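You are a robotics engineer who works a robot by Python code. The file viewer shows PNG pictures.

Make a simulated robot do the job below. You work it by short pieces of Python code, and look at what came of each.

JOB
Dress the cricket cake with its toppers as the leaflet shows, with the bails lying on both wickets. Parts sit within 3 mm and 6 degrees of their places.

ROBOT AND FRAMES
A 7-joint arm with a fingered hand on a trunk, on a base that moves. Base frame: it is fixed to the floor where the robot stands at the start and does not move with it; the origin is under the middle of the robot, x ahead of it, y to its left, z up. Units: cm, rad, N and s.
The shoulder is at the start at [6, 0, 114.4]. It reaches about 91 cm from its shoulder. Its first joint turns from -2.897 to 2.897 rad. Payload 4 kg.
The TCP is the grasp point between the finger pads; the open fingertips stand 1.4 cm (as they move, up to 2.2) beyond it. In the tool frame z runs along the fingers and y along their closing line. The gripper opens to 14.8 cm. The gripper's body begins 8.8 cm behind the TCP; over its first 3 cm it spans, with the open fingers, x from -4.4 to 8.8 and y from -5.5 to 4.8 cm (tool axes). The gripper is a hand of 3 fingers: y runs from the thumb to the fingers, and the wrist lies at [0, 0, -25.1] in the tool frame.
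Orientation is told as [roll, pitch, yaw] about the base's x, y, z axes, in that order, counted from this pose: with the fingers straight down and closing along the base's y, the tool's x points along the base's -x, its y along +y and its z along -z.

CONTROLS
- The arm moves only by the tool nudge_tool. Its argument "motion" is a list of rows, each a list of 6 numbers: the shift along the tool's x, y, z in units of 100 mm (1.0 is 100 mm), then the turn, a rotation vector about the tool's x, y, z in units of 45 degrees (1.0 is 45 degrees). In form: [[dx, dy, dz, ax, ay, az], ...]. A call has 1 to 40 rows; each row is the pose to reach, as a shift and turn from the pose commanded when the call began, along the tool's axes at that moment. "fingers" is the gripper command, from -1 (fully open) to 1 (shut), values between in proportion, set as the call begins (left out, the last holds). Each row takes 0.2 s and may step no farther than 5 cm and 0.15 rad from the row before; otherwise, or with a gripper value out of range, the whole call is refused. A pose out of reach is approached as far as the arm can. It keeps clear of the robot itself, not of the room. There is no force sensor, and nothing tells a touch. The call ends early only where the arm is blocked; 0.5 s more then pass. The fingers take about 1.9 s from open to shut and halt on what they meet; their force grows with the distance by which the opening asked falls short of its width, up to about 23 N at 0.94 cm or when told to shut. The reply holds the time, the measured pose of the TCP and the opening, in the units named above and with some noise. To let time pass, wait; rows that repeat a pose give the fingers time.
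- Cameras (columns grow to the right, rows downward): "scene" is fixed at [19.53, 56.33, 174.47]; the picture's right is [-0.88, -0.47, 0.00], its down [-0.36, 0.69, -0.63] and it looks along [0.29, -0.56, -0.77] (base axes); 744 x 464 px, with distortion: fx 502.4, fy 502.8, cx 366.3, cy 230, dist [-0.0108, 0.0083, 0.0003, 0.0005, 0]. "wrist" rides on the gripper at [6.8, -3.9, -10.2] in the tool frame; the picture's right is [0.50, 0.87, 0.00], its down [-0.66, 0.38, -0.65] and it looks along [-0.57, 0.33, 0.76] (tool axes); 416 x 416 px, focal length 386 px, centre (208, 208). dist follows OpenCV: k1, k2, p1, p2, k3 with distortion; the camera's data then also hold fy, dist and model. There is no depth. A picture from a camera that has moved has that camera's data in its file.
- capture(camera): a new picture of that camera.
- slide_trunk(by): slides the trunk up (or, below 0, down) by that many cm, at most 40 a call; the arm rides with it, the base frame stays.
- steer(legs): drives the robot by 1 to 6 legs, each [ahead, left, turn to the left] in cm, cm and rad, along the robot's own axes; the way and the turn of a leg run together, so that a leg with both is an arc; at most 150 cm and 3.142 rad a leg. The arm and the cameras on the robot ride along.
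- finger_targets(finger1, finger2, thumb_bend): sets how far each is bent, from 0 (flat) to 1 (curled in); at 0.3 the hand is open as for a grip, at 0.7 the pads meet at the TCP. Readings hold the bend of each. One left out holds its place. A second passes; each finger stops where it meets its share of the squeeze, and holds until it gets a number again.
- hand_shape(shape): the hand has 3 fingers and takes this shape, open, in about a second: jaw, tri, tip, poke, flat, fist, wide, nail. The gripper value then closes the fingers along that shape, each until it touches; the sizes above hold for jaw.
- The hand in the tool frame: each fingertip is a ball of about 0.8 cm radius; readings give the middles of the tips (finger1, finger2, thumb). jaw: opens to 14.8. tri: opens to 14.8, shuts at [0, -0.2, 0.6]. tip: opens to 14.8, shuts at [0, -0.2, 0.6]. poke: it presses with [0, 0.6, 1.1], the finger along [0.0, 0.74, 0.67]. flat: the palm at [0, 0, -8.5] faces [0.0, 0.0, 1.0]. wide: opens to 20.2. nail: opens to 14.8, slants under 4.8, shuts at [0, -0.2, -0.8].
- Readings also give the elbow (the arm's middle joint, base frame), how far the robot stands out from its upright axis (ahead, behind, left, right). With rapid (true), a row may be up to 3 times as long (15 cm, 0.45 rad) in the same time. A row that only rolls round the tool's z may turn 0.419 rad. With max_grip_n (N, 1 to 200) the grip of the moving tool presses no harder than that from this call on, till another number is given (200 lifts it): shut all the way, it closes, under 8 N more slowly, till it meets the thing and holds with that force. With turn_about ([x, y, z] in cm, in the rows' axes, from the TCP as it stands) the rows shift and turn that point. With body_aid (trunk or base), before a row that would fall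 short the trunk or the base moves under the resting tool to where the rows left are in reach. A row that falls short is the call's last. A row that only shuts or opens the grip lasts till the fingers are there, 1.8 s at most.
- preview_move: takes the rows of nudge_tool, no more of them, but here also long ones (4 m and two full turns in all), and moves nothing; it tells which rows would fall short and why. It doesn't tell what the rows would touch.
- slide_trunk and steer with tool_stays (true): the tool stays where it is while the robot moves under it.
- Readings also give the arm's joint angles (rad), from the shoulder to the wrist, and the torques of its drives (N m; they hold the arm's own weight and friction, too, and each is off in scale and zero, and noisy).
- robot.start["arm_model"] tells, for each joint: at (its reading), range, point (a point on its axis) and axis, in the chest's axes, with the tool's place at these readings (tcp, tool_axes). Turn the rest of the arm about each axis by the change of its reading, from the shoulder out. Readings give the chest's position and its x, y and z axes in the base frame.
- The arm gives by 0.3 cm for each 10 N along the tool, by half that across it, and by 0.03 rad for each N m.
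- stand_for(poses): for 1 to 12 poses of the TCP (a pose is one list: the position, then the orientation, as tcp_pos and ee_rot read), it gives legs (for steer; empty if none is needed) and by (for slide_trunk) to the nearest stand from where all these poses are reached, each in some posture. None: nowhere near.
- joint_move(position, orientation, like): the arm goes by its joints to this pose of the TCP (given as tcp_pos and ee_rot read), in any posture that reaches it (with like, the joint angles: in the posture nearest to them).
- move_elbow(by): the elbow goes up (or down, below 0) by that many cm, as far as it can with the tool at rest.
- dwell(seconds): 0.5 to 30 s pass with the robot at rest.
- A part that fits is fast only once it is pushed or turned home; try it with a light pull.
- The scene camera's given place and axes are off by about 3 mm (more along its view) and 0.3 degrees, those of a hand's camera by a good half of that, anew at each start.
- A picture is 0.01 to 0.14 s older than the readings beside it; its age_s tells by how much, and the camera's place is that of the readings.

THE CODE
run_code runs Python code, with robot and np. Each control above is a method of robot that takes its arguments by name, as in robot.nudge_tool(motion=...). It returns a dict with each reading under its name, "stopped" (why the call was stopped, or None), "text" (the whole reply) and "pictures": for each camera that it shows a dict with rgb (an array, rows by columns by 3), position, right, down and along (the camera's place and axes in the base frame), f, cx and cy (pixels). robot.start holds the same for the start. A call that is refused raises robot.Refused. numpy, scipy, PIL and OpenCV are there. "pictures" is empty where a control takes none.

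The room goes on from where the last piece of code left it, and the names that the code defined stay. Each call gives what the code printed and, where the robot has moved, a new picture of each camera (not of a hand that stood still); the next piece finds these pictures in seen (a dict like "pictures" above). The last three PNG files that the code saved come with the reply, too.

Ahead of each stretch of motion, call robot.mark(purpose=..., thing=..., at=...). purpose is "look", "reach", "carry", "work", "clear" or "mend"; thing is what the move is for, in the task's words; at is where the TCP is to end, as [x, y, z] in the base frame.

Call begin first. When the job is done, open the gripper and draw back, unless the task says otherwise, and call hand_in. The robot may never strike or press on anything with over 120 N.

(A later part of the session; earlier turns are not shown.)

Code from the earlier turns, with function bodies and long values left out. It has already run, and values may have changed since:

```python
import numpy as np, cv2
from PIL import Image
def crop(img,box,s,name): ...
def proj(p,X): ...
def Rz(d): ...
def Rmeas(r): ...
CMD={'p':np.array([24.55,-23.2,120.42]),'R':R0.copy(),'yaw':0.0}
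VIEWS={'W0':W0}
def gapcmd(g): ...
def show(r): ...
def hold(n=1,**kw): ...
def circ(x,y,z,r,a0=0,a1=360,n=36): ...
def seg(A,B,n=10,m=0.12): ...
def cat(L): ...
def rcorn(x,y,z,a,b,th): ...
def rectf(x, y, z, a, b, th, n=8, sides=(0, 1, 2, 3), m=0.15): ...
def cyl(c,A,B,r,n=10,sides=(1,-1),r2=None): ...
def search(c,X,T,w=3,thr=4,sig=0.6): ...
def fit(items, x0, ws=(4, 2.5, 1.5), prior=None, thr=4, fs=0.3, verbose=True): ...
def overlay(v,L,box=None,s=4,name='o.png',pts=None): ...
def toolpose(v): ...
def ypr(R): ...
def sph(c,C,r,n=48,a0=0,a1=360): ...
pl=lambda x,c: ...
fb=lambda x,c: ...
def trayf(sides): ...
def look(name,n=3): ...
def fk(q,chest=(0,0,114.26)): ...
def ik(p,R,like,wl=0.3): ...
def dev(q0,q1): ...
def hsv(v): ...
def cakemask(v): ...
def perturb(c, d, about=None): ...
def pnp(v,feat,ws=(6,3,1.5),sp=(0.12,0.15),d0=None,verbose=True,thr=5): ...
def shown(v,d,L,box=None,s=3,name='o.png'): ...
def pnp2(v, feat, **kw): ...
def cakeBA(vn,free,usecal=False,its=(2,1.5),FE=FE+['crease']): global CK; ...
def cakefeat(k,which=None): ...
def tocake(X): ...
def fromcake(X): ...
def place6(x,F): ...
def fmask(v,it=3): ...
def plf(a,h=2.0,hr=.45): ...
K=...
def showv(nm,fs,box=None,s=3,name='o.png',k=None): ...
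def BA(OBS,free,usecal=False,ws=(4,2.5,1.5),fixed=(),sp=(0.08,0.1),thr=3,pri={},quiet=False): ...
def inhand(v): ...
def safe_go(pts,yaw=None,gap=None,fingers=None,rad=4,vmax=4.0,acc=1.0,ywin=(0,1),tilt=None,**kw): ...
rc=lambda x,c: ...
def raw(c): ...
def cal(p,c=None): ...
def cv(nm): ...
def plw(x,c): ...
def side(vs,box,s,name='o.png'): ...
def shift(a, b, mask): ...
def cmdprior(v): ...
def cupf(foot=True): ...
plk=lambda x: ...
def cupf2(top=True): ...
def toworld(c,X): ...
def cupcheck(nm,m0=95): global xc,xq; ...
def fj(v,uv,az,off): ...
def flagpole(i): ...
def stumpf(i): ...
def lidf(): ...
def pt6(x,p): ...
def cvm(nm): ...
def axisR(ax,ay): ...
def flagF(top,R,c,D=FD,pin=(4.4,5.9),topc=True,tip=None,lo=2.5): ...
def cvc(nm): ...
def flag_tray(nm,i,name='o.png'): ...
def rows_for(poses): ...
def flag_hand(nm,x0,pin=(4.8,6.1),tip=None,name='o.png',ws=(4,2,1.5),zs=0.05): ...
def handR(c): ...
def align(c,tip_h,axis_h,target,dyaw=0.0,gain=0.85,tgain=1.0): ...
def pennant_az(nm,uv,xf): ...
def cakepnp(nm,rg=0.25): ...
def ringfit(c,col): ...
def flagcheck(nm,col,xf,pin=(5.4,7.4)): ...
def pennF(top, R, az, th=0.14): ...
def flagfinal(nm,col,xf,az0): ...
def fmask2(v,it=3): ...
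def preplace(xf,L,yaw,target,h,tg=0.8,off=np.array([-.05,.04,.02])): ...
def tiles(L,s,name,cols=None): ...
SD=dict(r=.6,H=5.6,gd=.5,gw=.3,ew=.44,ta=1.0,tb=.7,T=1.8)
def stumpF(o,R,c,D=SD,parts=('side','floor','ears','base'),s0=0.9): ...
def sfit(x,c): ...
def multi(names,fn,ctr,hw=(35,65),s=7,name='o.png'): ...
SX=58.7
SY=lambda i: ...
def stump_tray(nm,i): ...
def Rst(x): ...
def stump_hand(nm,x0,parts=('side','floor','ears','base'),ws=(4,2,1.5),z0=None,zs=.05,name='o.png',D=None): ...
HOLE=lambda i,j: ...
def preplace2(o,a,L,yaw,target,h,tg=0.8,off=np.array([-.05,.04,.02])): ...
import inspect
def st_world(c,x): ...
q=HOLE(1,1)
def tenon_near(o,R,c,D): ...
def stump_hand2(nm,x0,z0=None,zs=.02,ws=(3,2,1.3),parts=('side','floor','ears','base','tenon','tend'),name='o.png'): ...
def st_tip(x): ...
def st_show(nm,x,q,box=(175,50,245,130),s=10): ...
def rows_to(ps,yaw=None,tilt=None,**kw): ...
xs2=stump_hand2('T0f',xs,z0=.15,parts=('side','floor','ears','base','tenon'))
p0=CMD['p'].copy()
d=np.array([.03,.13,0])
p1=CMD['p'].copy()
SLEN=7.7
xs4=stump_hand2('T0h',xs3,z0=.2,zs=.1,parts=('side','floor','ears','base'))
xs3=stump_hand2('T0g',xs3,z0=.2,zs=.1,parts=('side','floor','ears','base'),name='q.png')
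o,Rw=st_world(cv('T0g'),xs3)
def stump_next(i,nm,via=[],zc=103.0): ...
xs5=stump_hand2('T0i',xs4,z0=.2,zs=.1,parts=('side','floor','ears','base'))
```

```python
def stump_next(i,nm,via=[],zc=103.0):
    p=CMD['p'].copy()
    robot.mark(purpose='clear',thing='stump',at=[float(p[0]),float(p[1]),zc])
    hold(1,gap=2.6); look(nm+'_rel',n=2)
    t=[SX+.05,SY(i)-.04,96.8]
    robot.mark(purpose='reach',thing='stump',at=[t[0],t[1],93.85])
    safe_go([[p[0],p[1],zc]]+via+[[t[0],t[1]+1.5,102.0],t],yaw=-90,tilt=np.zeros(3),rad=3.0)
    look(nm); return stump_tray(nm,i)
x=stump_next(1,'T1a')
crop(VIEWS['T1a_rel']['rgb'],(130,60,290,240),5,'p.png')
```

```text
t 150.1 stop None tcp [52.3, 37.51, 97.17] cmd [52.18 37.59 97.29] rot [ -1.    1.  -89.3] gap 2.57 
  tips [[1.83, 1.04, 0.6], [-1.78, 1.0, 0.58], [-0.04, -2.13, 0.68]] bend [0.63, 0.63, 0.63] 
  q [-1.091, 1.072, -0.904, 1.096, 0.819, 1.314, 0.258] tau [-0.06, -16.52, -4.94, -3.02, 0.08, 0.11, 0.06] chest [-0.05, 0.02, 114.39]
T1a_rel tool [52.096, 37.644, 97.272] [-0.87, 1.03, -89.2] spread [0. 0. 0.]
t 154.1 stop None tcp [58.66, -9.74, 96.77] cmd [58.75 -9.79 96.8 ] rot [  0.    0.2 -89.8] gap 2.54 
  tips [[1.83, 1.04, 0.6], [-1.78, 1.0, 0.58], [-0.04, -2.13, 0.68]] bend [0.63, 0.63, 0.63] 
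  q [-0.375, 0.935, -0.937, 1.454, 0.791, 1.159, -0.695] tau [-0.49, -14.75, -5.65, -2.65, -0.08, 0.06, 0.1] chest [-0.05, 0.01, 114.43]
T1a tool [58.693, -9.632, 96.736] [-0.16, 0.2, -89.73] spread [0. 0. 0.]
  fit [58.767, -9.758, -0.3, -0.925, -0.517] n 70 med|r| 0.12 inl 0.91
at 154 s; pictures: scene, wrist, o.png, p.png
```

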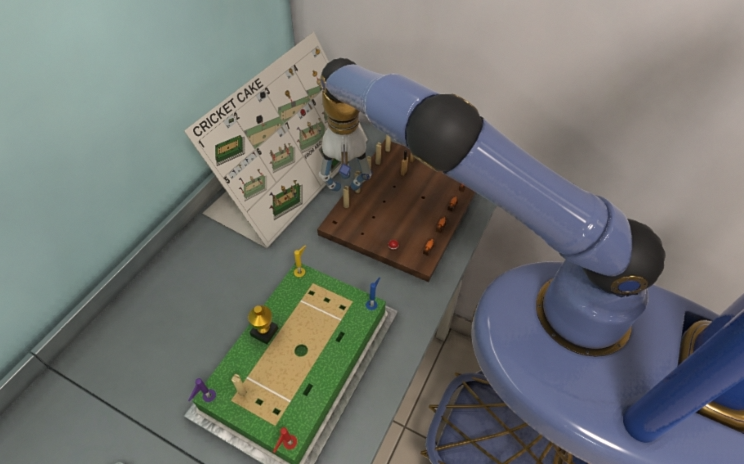

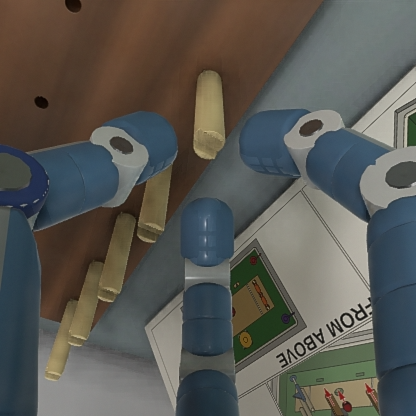

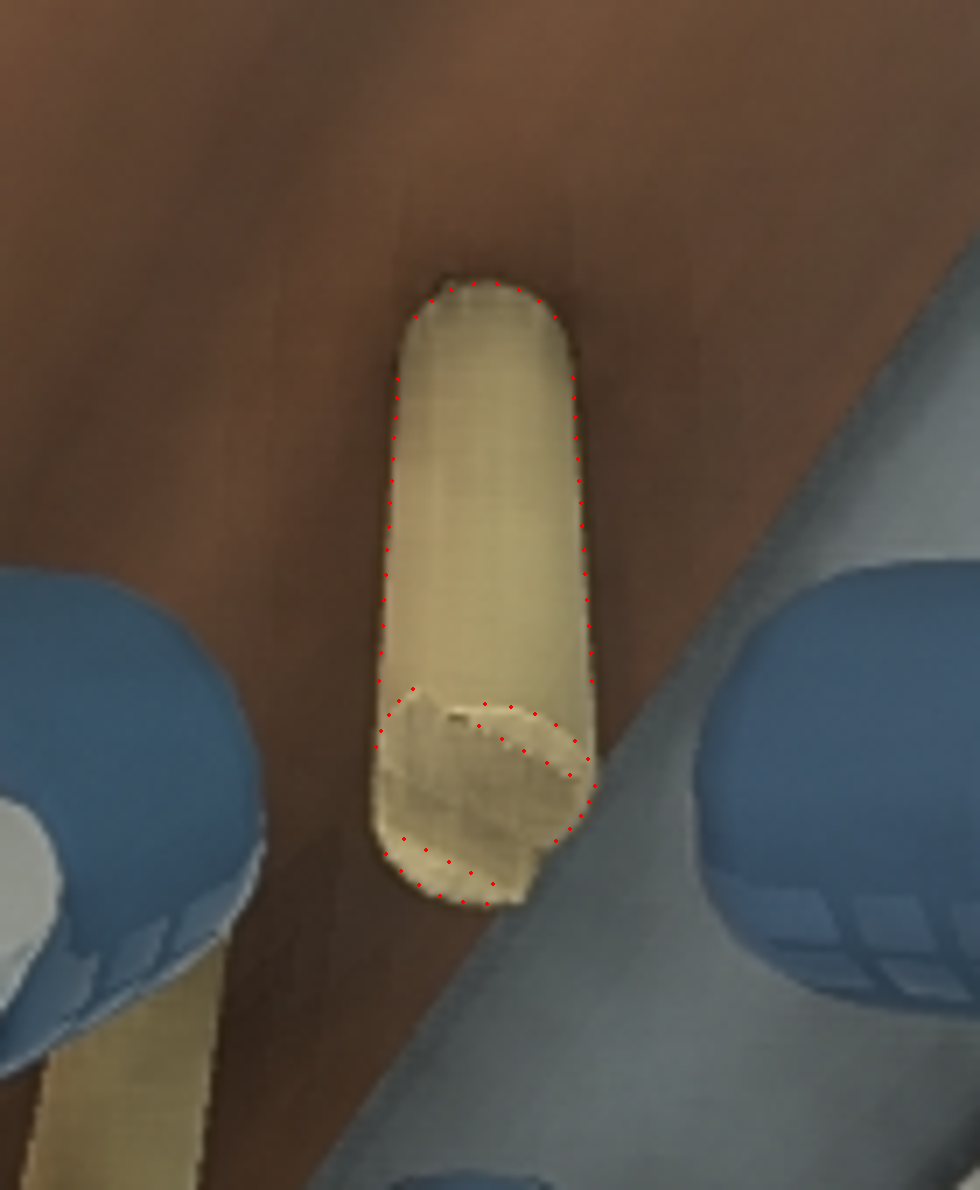

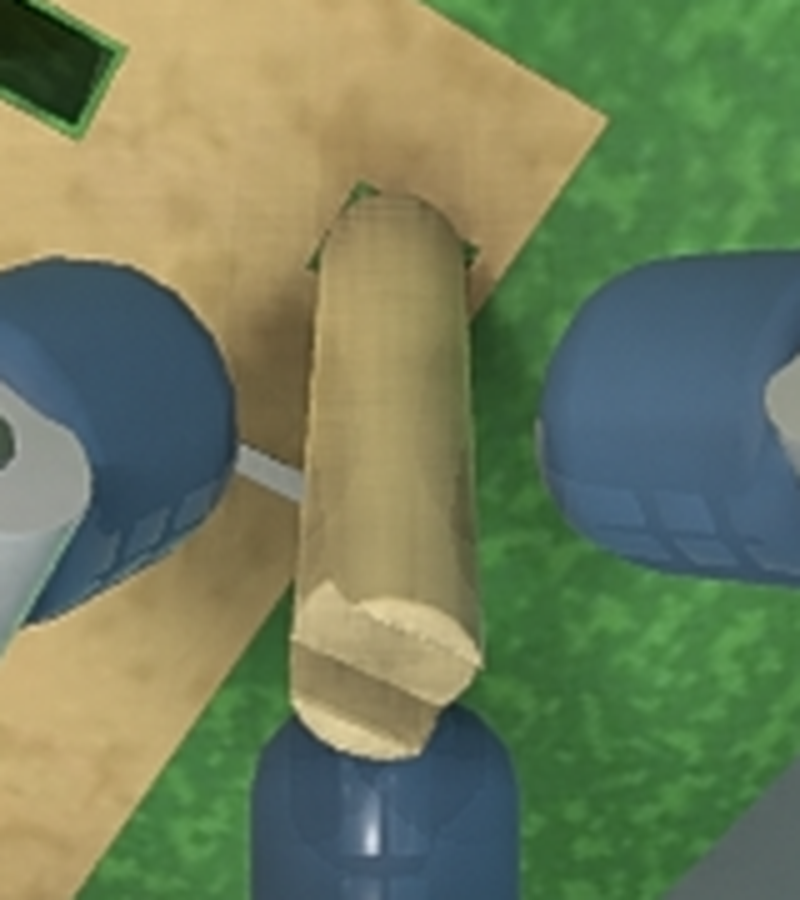

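```python
def stump_pick(nm,x,nm2,gc=np.array([-.02,-.08])):
    c=cvc(nm); g=(Rz(-90)@np.r_[gc,0])[:2]
    d=np.array(x[:2])-c['tp'][:2]-g
    t=np.r_[CMD['p'][:2]+d,93.85]; print('  tp',np.round(c['tp'],3),'d',np.round(d,3))
    robot.mark(purpose='reach',thing='stump',at=[float(v) for v in t])
    safe_go([t]); hold(1,fingers=1.0,max_grip_n=12); look(nm2)
    return stump_hand2(nm2,[-.02,-.08,.13,0,0,0],z0=.13,zs=.05,ws=(5,3,2,1.3),parts=('side','floor','ears','base'))
xs=stump_pick('T1a',x,'T1c')
```

```text
tp [58.75 -9.79 96.8 ] d [0.1  0.01]
t 155.3 stop None tcp [58.83, -9.83, 93.93] cmd [58.85 -9.78 93.85] rot [ -0.1   0.2 -89.8] gap 2.54 
  tips [[1.83, 1.04, 0.6], [-1.78, 1.0, 0.58], [-0.04, -2.13, 0.68]] bend [0.63, 0.63, 0.63] 
  q [-0.356, 0.976, -0.899, 1.463, 0.815, 1.105, -0.709] tau [-0.22, -14.89, -5.24, -2.82, 0.05, 0.06, 0.0] chest [-0.05, 0.01, 114.43]
t 156.5 stop None tcp [58.84, -9.82, 93.94] cmd [58.85 -9.78 93.85] rot [  0.    0.2 -89.8] gap 0.85 
  tips [[1.11, 0.66, 0.47], [-0.97, 0.55, 0.64], [0.06, -1.04, 0.55]] bend [0.68, 0.68, 0.68] 
  q [-0.356, 0.976, -0.899, 1.463, 0.815, 1.105, -0.709] tau [-0.09, -14.67, -5.26, -3.11, 0.02, 0.13, 0.06] chest [-0.05, 0.01, 114.43]
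T1c tool [58.873, -9.742, 93.87] [-0.12, 0.19, -89.71] spread [0. 0. 0.]
  fit [-0.103, 0.128, 0.138, -1.506, -1.418, 0.985] n 64 med|r| 0.09 inl 0.89
at 157 s; pictures: scene, wrist, o.png
```

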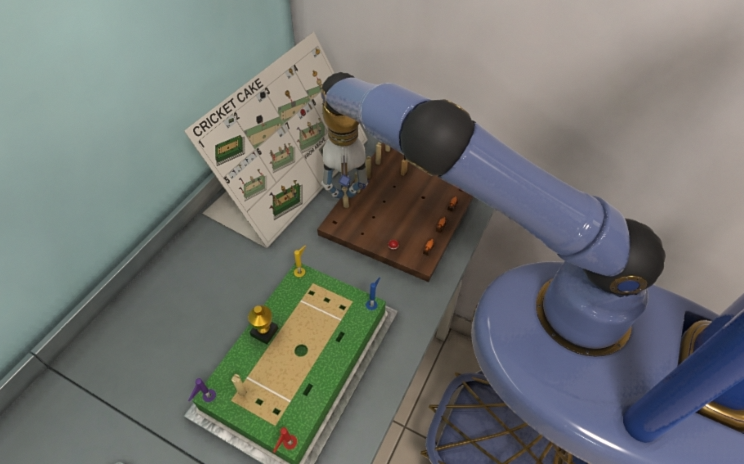

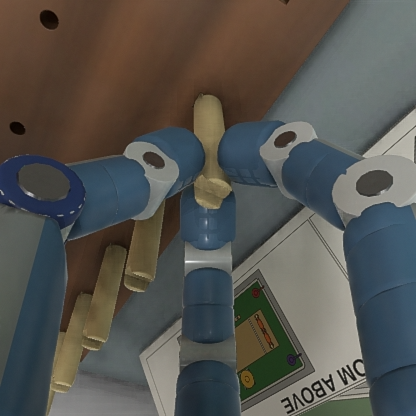

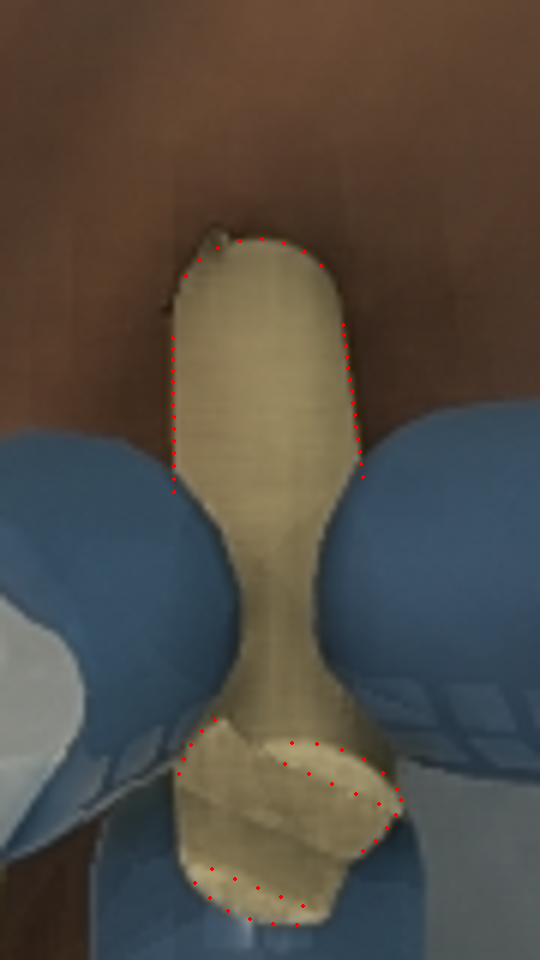

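```python
def stump_carry(xs,i,j,nm,via,h=0.7,zc=102.5):
    q=HOLE(i,j); q[2]=K['cz']; yaw=-90-0.5*xs[5]
    t,tilt=preplace2(np.array(xs[:3]),Rst(xs)[:,2],SLEN,yaw,q,h,off=np.array([-.05,.05,.05]))
    p=CMD['p'].copy()
    robot.mark(purpose='carry',thing='stump',at=[float(t[0]),float(t[1]),97.5])
    pts=[[p[0],p[1],zc]]+via+[[t[0],t[1],zc+.3],t]
    safe_go(pts,yaw=yaw,tilt=tilt,rad=3.0,ywin=(0.25,0.85))
    look(nm); cakepnp(nm)
    x=stump_hand2(nm,xs,z0=xs[2],zs=.03,ws=(4,2,1.3)); st_show(nm,x,q); return x,q
xs,q=stump_carry(xs,0,1,'T1d',[[51,8,103],[48.7,28,103]])
```

```text
t 160.9 stop None tcp [48.78, 37.55, 100.26] cmd [ 48.62  37.57 100.28] rot [  1.1   1.2 -90.3] gap 0.85 
  tips [[1.11, 0.66, 0.47], [-1.01, 0.55, 0.49], [0.06, -1.04, 0.55]] bend [0.68, 0.69, 0.68] 
  q [-1.241, 0.963, -0.977, 1.288, 0.806, 1.264, 0.262] tau [0.11, -15.03, -5.13, -2.93, 0.04, 0.02, 0.04] chest [-0.02, 0.07, 114.38]
T1d tool [48.579, 37.778, 100.196] [0.91, 1.36, -90.28] spread [0. 0. 0.]
  pnp [-0.049, -0.19, 0.098, -0.038, -0.208, 0.113] n 202 med 0.15 inl 0.96
  tool [ 48.53  37.59 100.29] minus cmd [-0.09  0.02  0.01]
  fit [-0.103, 0.202, 0.141, -1.814, -1.148, -5.989] n 88 med|r| 0.23 inl 0.84
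  tenon end - hole [-0.02  0.03  0.66] lean [ 0.7  -0.18] yaw -6.17
at 161 s; pictures: scene, wrist, o.png, p.png
```

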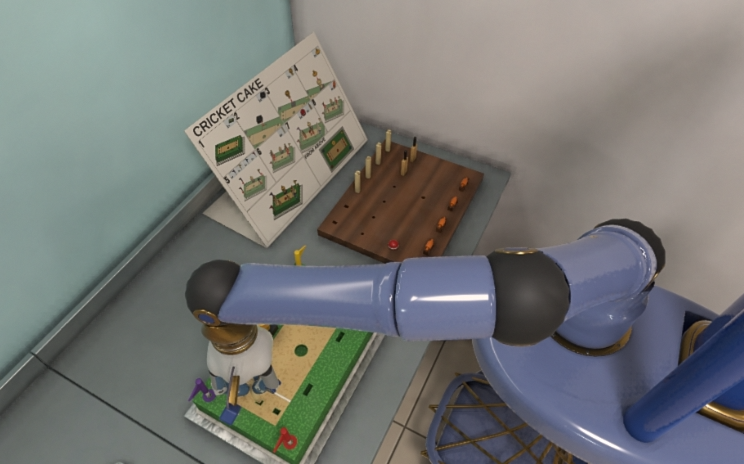

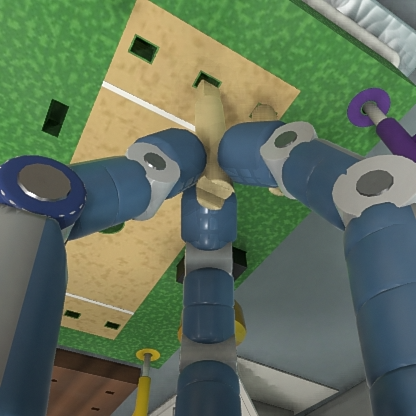

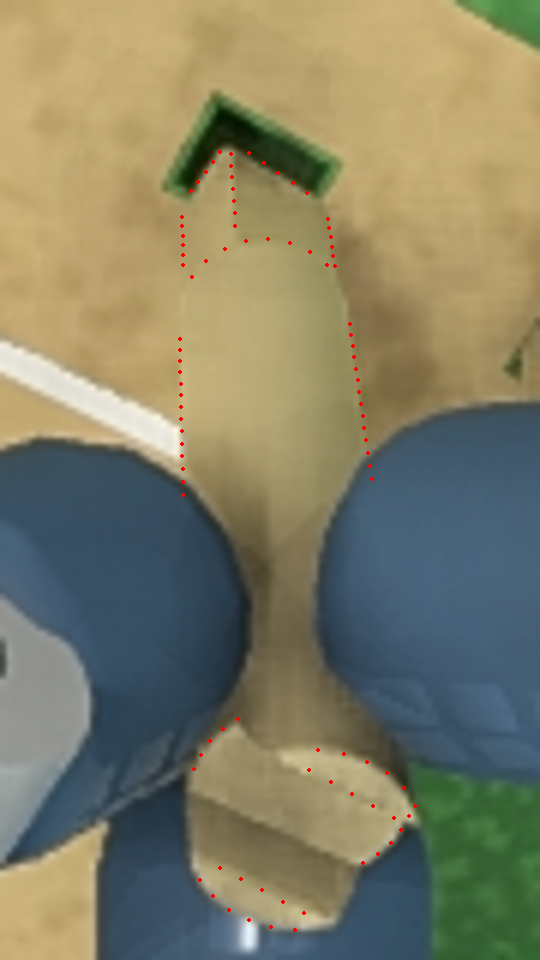

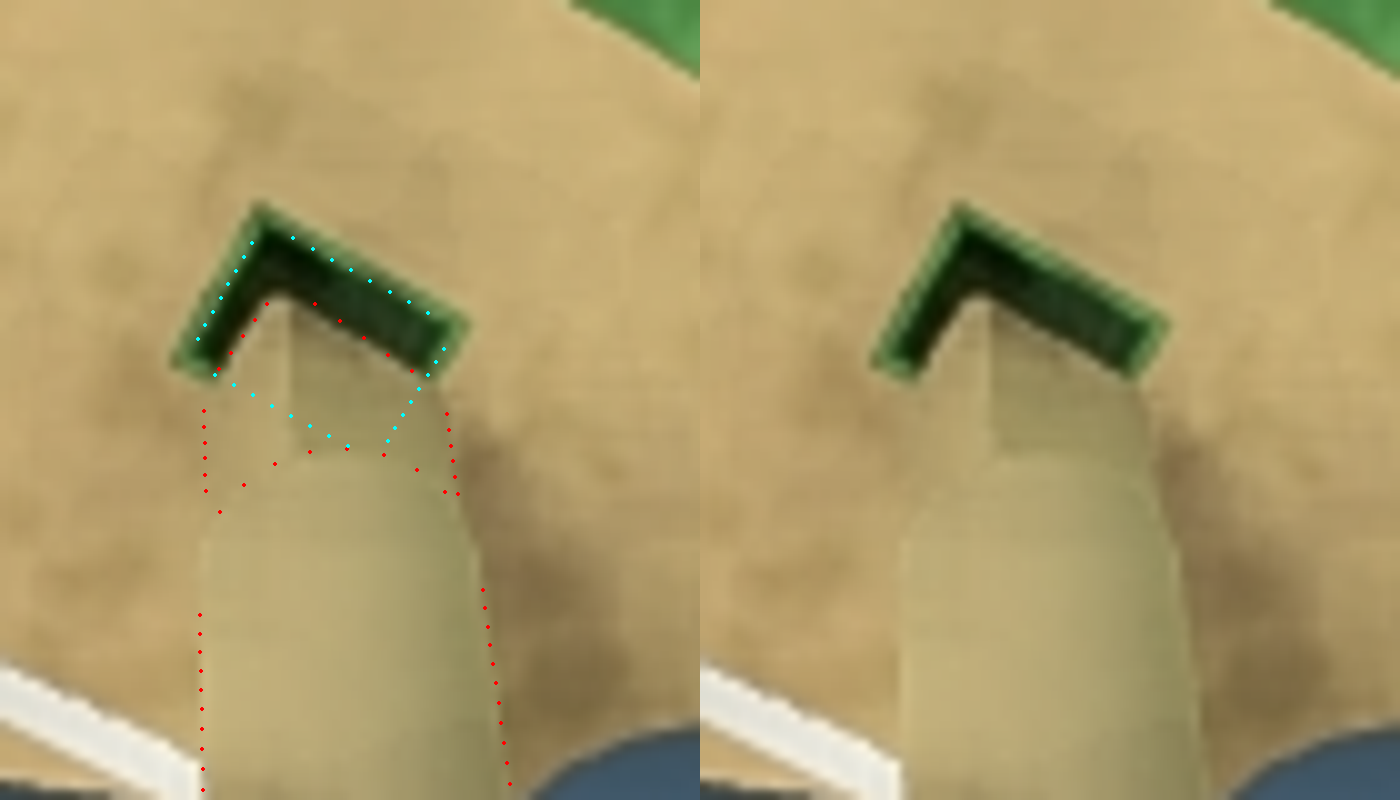

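```python
def grooveF(o,R,c,D):
    cl=R.T@(c['position']-o); s=-np.sign(cl[1]); xe=np.sqrt(D['r']**2-D['gw']**2)
    F=seg([-xe,s*D['gw'],0],[xe,s*D['gw'],0],10,.1); return F[0]@R.T+o,F[1]@R.T
def stumpAll(o,R,c,D,parts=('side','floor','ears','base','tenon','tend','groove'),s0=3.2):
    o=np.array(o,float); L=[stumpF(o,R,c,D,parts=parts,s0=s0)]
    if 'tenon' in parts: L.append(tenon_near(o,R,c,D))
    if 'groove' in parts: L.append(grooveF(o,R,c,D))
    return cat(L)
def handview(nm):
    h=cal(inhand(VIEWS[nm])); h['done']=True; h['mask']=fmask2(h,2); return h
hs=[handview(n) for n in ('T0d','T0e','T1d')]
keys=['r','gd','gw','ew','ta','tb','T']
x0=np.r_[[-.03,-.11,.15,1.7,-1.2,0],[-.03,-.11,.15,1.7,-1.2,0],[-.1,.2,.14,-1.8,-1.15,-1],[SD[k] for k in keys]]
def mk(k): return lambda x,c: stumpAll(x[6*k:6*k+3],Rst(x[6*k:6*k+6]),c,dict(SD,**dict(zip(keys,x[18:]))))
X=fit([(hs[k],mk(k)) for k in range(3)],x0,ws=(3,2,1.3),prior=lambda x:[(x[2]-.15)*30,(x[8]-.15)*30,(x[14]-.14)*30],thr=2.5)
ims=[overlay(hs[k],[mk(k)(X,hs[k])],(180,70,240,215),7,None) for k in range(3)]
im=Image.new('RGB',(sum(i.width for i in ims),ims[0].height))
for k,i in enumerate(ims): im.paste(i,(k*i.width,0))
im.save('o.png')
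crop(VIEWS['T1d']['rgb'],(190,165,240,215),18,'p.png')
```

```text
code78:9: RuntimeWarning: invalid value encountered in arcsin
  a=np.degrees(np.arcsin(D['gw']/r))*.75; L+=[loc(circ(0,0,0,r,-a,a,5)),loc(circ(0,0,0,r,180-a,180+a,5))]
code94:2: RuntimeWarning: invalid value encountered in sqrt
  cl=R.T@(c['position']-o); s=-np.sign(cl[1]); xe=np.sqrt(D['r']**2-D['gw']**2)
  fit [0.018, -0.102, 0.15, 2.017, -0.83, 0.188, 0.018, -0.104, 0.151, 2.031, -0.747, 0.369, -0.06, 0.21, 0.136, -1.81, -0.819, -1.472, 0.627, 0.374, 0.252, 0.4, 0.969, 0.635, 1.988] n 289 med|r| 0.17 inl 0.86
at 161 s; pictures: o.png, p.png
```

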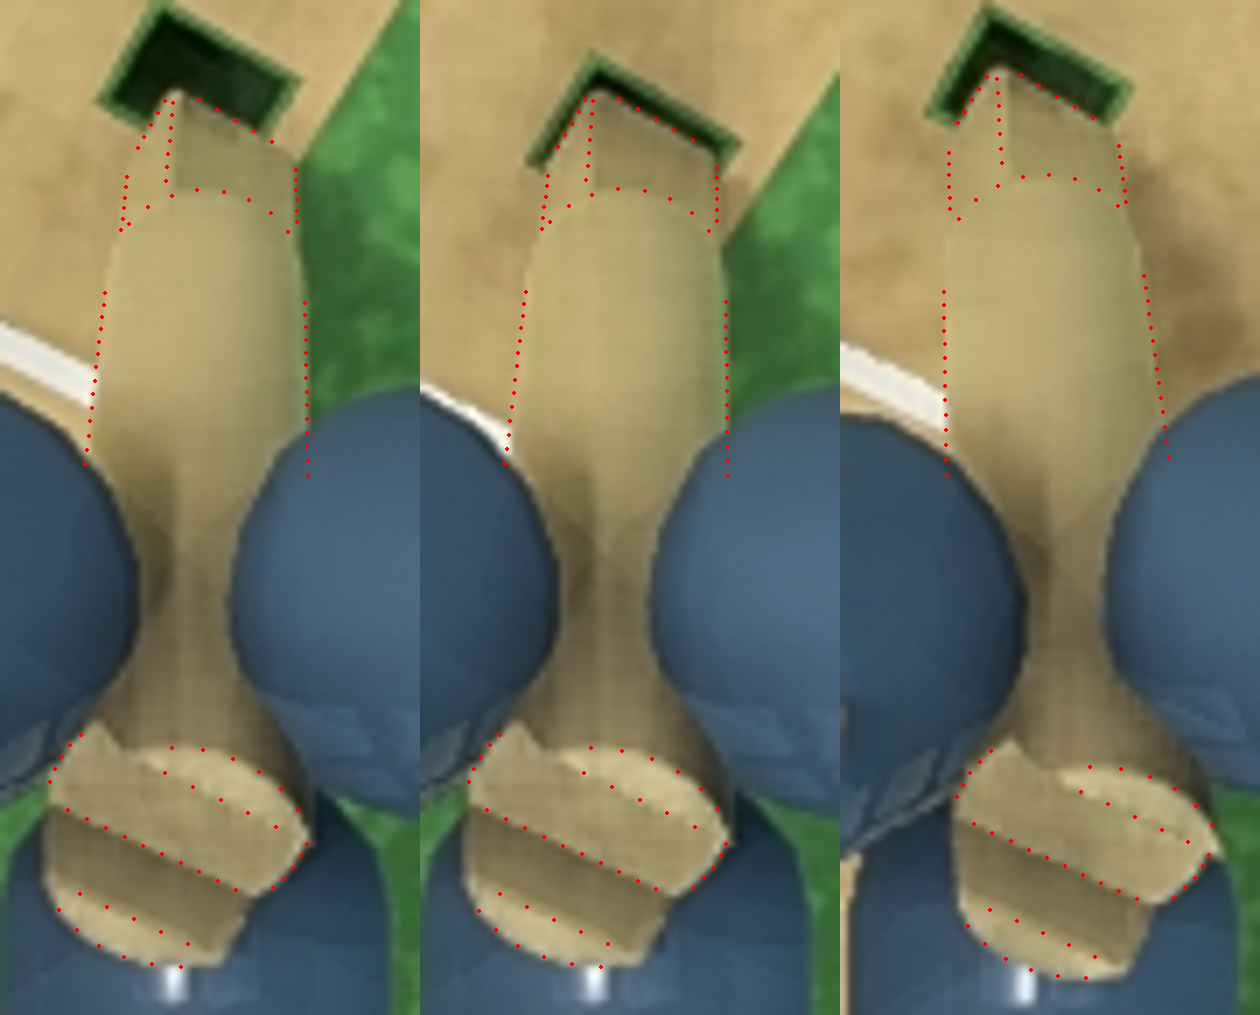

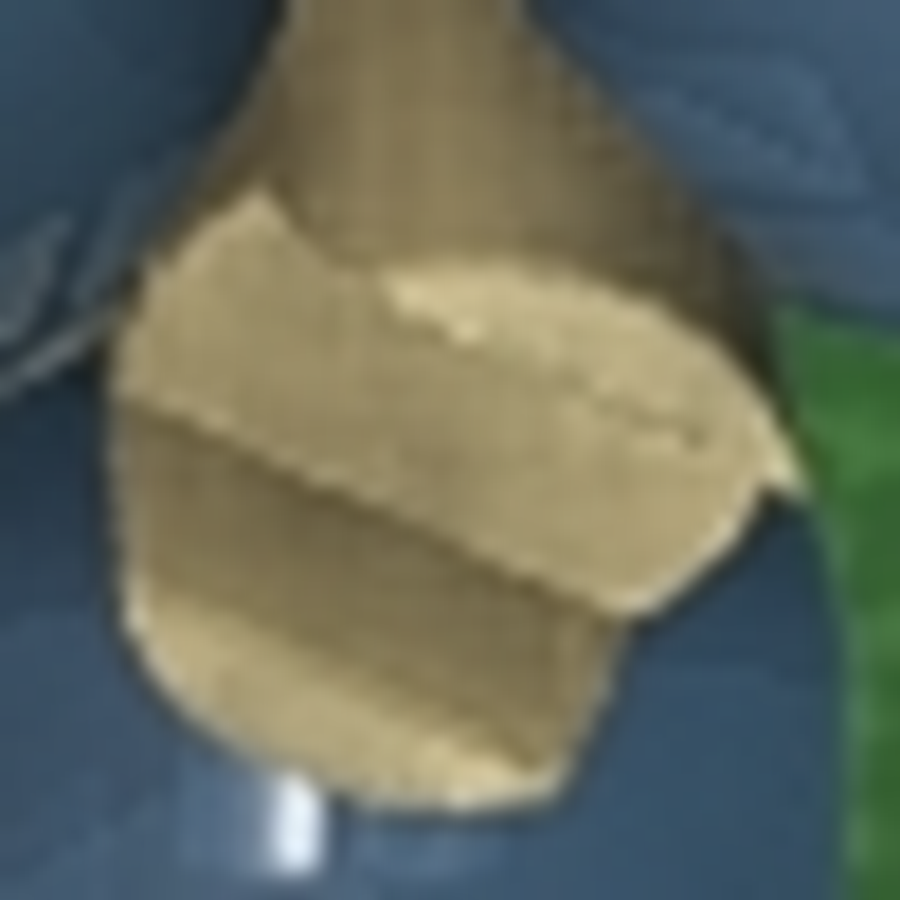

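```python
SD.update(r=.627,gd=.385,gw=.255,ew=.4,ta=.965,tb=.64,T=1.99); SLEN=7.69
ALLP=('side','floor','ears','base','tenon','tend','groove'); TOPP=('side','floor','ears','base','groove')
def stump_hand2(nm,x0,z0=None,zs=.02,ws=(3,2,1.3),parts=ALLP,name='o.png'):
    h=handview(nm); z0=x0[2] if z0 is None else z0
    fn=lambda x,c: stumpAll(x[:3],Rst(x),c,SD,parts)
    x=fit([(h,fn)],x0,ws=ws,prior=lambda x:[(x[2]-z0)/zs*.6,x[5]*.1],thr=2.5)
    overlay(h,[fn(x,h)],(165,55,255,215),6,name); return x
xs=stump_hand2('T1d',X[12:18],z0=.14); st_show('T1d',xs,q)
def stump_start(nm,xs,q,nm2,depth=.45,gain=.9,dyaw=None,bias=np.zeros(2)):
    c=cv(nm); o,Rw=st_world(c,xs); tip,a=st_tip(xs)
    yw=np.degrees(np.arctan2(Rw[1,0],Rw[0,0]))-K['th']; dyaw=(-.7*yw if abs(yw)>1.5 else 0.) if dyaw is None else dyaw
    p,yaw,tilt=align(c,tip,a,[q[0]+bias[0],q[1]+bias[1],K['cz']],dyaw=dyaw,gain=gain,tgain=0.)
    h=CMD['p'][2]-p[2]
    zs=[z for z in (h-.3,h-.7) if z>.3]+[.22,0,-.22,-depth]
    rows_to([p+[0,0,z] for z in zs],yaw=yaw,tilt=tilt)
    look(nm2); cakepnp(nm2)
    x=stump_hand2(nm2,xs,z0=xs[2],zs=.05,parts=TOPP+('tenon',)); st_show(nm2,x,q); return x
xs2=stump_start('T1d',xs,q,'T1e')
```

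```text
fit [-0.066, 0.21, 0.137, -1.813, -0.877, -1.303] n 96 med|r| 0.15 inl 0.82
  tenon end - hole [-0.01  0.03  0.67] lean [ 0.7  -0.45] yaw -1.47
  tip [-0.01 11.03  0.67] err [ 0.01 -0.03 -0.67] lean [-0. -0.  0.] dyaw 1.11
t 162.3 stop None tcp [48.63, 37.53, 99.18] cmd [48.64 37.54 99.17] rot [  0.9   1.2 -89.4] gap 0.85 
  tips [[1.11, 0.66, 0.47], [-1.01, 0.55, 0.49], [0.06, -1.04, 0.55]] bend [0.68, 0.69, 0.68] 
  q [-1.236, 0.974, -0.963, 1.299, 0.812, 1.241, 0.243] tau [-0.22, -15.17, -4.99, -2.86, 0.06, 0.04, 0.05] chest [-0.02, 0.07, 114.38]
T1e tool [48.532, 37.72, 99.175] [0.92, 1.28, -89.48] spread [0. 0. 0.]
  pnp [0.015, -0.12, -0.0, 0.009, -0.191, 0.153] n 196 med 0.13 inl 0.94
  tool [48.55 37.6  99.17] minus cmd [-0.09  0.06  0.01]
  fit [-0.057, 0.219, 0.111, -1.905, -1.089, -6.637] n 87 med|r| 0.17 inl 0.82
  tenon end - hole [-0.    0.   -0.48] lean [ 0.8  -0.19] yaw -5.98
at 162 s; pictures: scene, wrist, o.png, p.png
```

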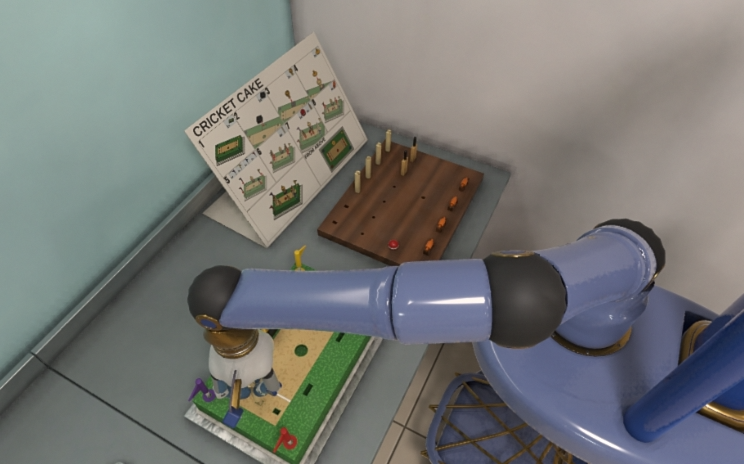

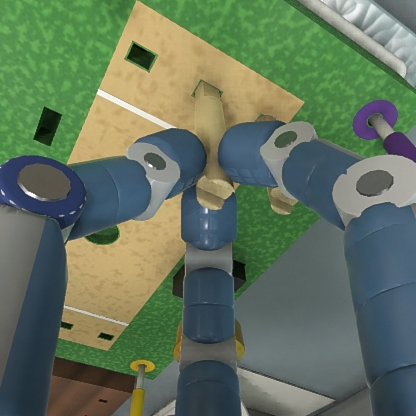

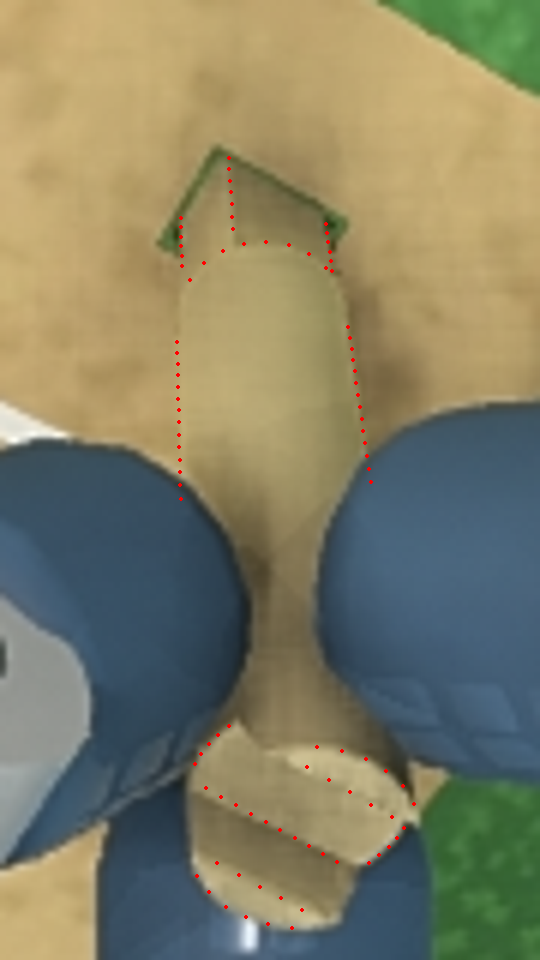

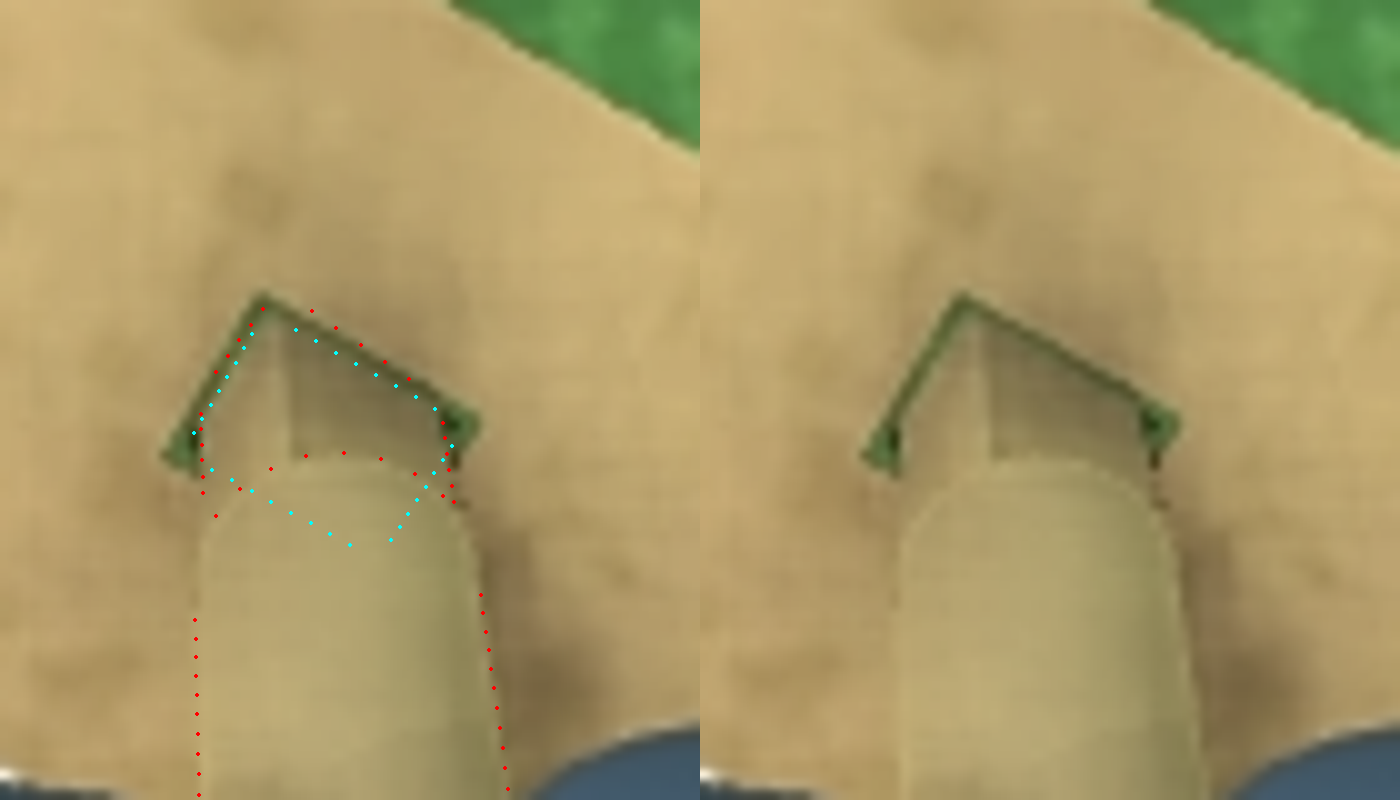

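```python
def groove_yaw(c,o,Rw):
    """turn of the groove about the stump's axis, from its sharp floor line; c: any calibrated camera"""
    best=None
    for a0 in (-4,0,4):
        fn=lambda x,c: grooveF(o,Rw@Rz(x[0]),c,dict(SD,gw=SD['gw']))
        def fn(x,c):
            R=Rw@Rz(x[0]); F=grooveF(o,R,c,SD); return F[0]+R[:,1]*x[1],F[1]
        x=fit([(c,fn)],[a0,0],ws=(2.5,1.5),thr=2.5,verbose=False)
        cc,f,t,n,ok=fit.D[0]; e=np.abs(((proj(cc,fn(x,cc)[0])-t)*n).sum(1))[ok]
        sc=(np.minimum(e,.5).sum()+.5*(10-len(e)))
        if best is None or sc<best[0]: best=(sc,x)
    R=Rw@Rz(best[1][0]); return np.degrees(np.arctan2(R[1,0],R[0,0]))-K['th'],best[0]
def st_yaw(nm,x):
    c=cv(nm); c=dict(c); c['mask']=np.zeros(c['rgb'].shape[:2],bool) if False else None
    c.pop('mask'); x=np.array(x); x[5]=0; o,Rw=st_world(c,x); y,s=groove_yaw(c,o,Rw); print('  groove yaw',round(y,2),'score',round(s,2)); return y
for nm_,x_ in (('T0i',xs5),('T1d',xs),('T1e',xs2)): st_yaw(nm_,x_)
def stump_push(nm,xs,q,nm2,press=.22,dyaw=0.):
    c=cv(nm); o,Rw=st_world(c,xs); d=np.r_[(q[:2]-o[:2])*.85,0]; dz=o[2]-(K['cz']+5.66); p0=CMD['p'].copy()
    robot.mark(purpose='work',thing='stump',at=[float(v) for v in p0+d+[0,0,-dz-press]])
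    rows_to([p0+d*.4+[0,0,-.4],p0+d*.8+[0,0,-.9],p0+d+[0,0,-dz+.15],p0+d+[0,0,-dz-press]],yaw=CMD['yaw']+dyaw)
    look(nm2); cakepnp(nm2)
    x=stump_hand2(nm2,xs,z0=xs[2]+.05,zs=.1,parts=TOPP); st_show(nm2,x,q); st_yaw(nm2,x); return x
xs3=stump_push('T1e',xs,q,'T1f')
```

```text
groove yaw 1.33 score 0.89
  groove yaw -1.13 score 0.8
  groove yaw -0.41 score 0.71
t 163.4 stop None tcp [48.56, 37.52, 97.6] cmd [48.55 37.55 97.37] rot [  1.    1.2 -89.4] gap 0.84 
  tips [[1.11, 0.66, 0.47], [-0.87, 0.57, 0.51], [0.06, -1.04, 0.55]] bend [0.68, 0.69, 0.68] 
  q [-1.236, 0.99, -0.944, 1.318, 0.822, 1.204, 0.234] tau [-0.11, -14.32, -4.37, -2.47, 0.14, 0.04, -0.01] chest [-0.05, 0.05, 114.39]
T1f tool [48.485, 37.706, 97.497] [0.92, 1.27, -89.37] spread [0. 0. 0.]
  pnp [-0.054, -0.115, 0.061, 0.049, -0.26, 0.036] n 186 med 0.13 inl 0.94
  tool [48.43 37.59 97.56] minus cmd [-0.12  0.04  0.19]
  fit [-0.079, 0.207, 0.152, -0.883, -1.519, -0.718] n 69 med|r| 0.11 inl 0.9
  tenon end - hole [ 0.02 -0.04 -2.05] lean [-0.3  0.2] yaw -0.08
  groove yaw -0.11 score 0.96
at 163 s; pictures: scene, wrist, o.png, p.png
```

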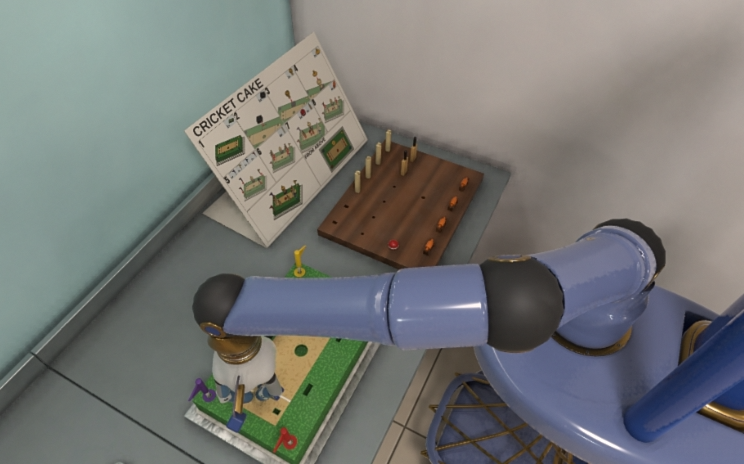

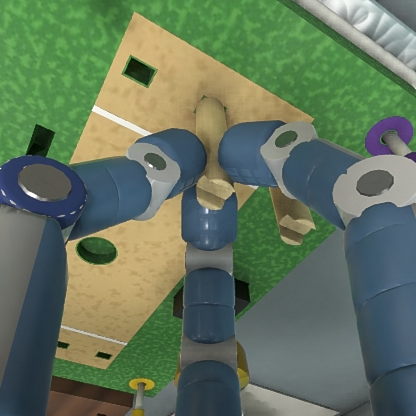

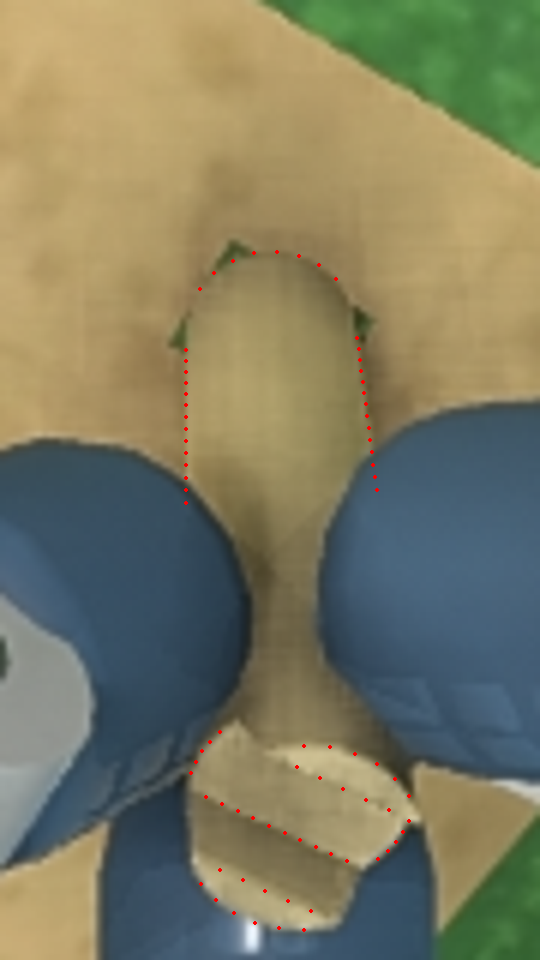

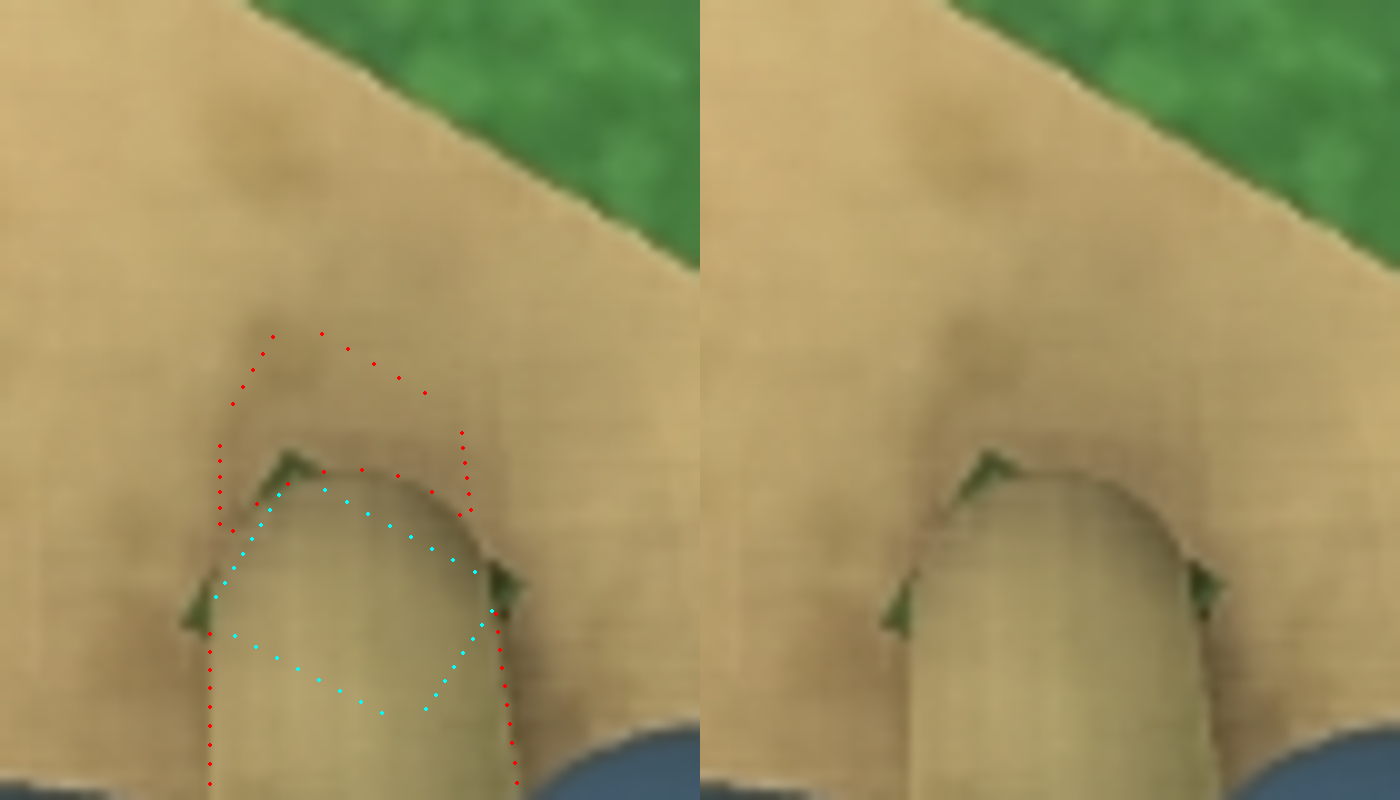

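```python
def stump_tray(nm,i):
    c=cvc(nm); fn=lambda x,c: stumpAll([x[0],x[1],93.93],Rz(x[2])@axisR(x[3],x[4]),c,SD,TOPP,s0=.9)
    x=fit([(c,fn)],[SX+.05,SY(i),0,0,0],ws=(5,2.5,1.5),prior=lambda x:[x[2]*.1,x[3]*.5,x[4]*.5])
    overlay(c,[fn(x,c)],(160,50,260,180),6,'o.png'); return x
x=stump_next(2,'T2a')
crop(VIEWS['T2a_rel']['rgb'],(150,70,330,260),4,'p.png')
```

```text
t 164.8 stop None tcp [48.5, 37.57, 97.41] cmd [48.55 37.55 97.37] rot [  1.    1.2 -89.4] gap 2.6 
  tips [[1.86, 1.07, 0.64], [-1.77, 1.14, 0.55], [0.05, -2.01, 0.58]] bend [0.63, 0.63, 0.63] 
  q [-1.236, 0.991, -0.944, 1.319, 0.822, 1.204, 0.234] tau [0.02, -15.2, -5.43, -3.2, 0.02, 0.08, 0.08] chest [-0.02, 0.07, 114.38]
T2a_rel tool [48.488, 37.58, 97.362] [0.96, 1.34, -89.49] spread [0. 0. 0.]
t 169.2 stop None tcp [58.75, -15.21, 96.79] cmd [ 58.75 -15.19  96.8 ] rot [  0.2   0.2 -90. ] gap 2.66 
  tips [[1.86, 1.07, 0.64], [-1.77, 1.14, 0.55], [0.01, -2.0, 0.58]] bend [0.63, 0.63, 0.63] 
  q [-0.246, 0.955, -0.918, 1.393, 0.784, 1.175, -0.768] tau [0.15, -15.13, -5.47, -3.02, -0.07, 0.06, -0.02] chest [0.05, -0.12, 114.29]
T2a tool [58.645, -15.094, 96.802] [0.01, 0.24, -89.89] spread [0. 0. 0.]
  fit [58.782, -15.235, -0.554, -0.508, -0.356] n 80 med|r| 0.16 inl 0.88
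at 169 s; pictures: scene, wrist, o.png, p.png
```

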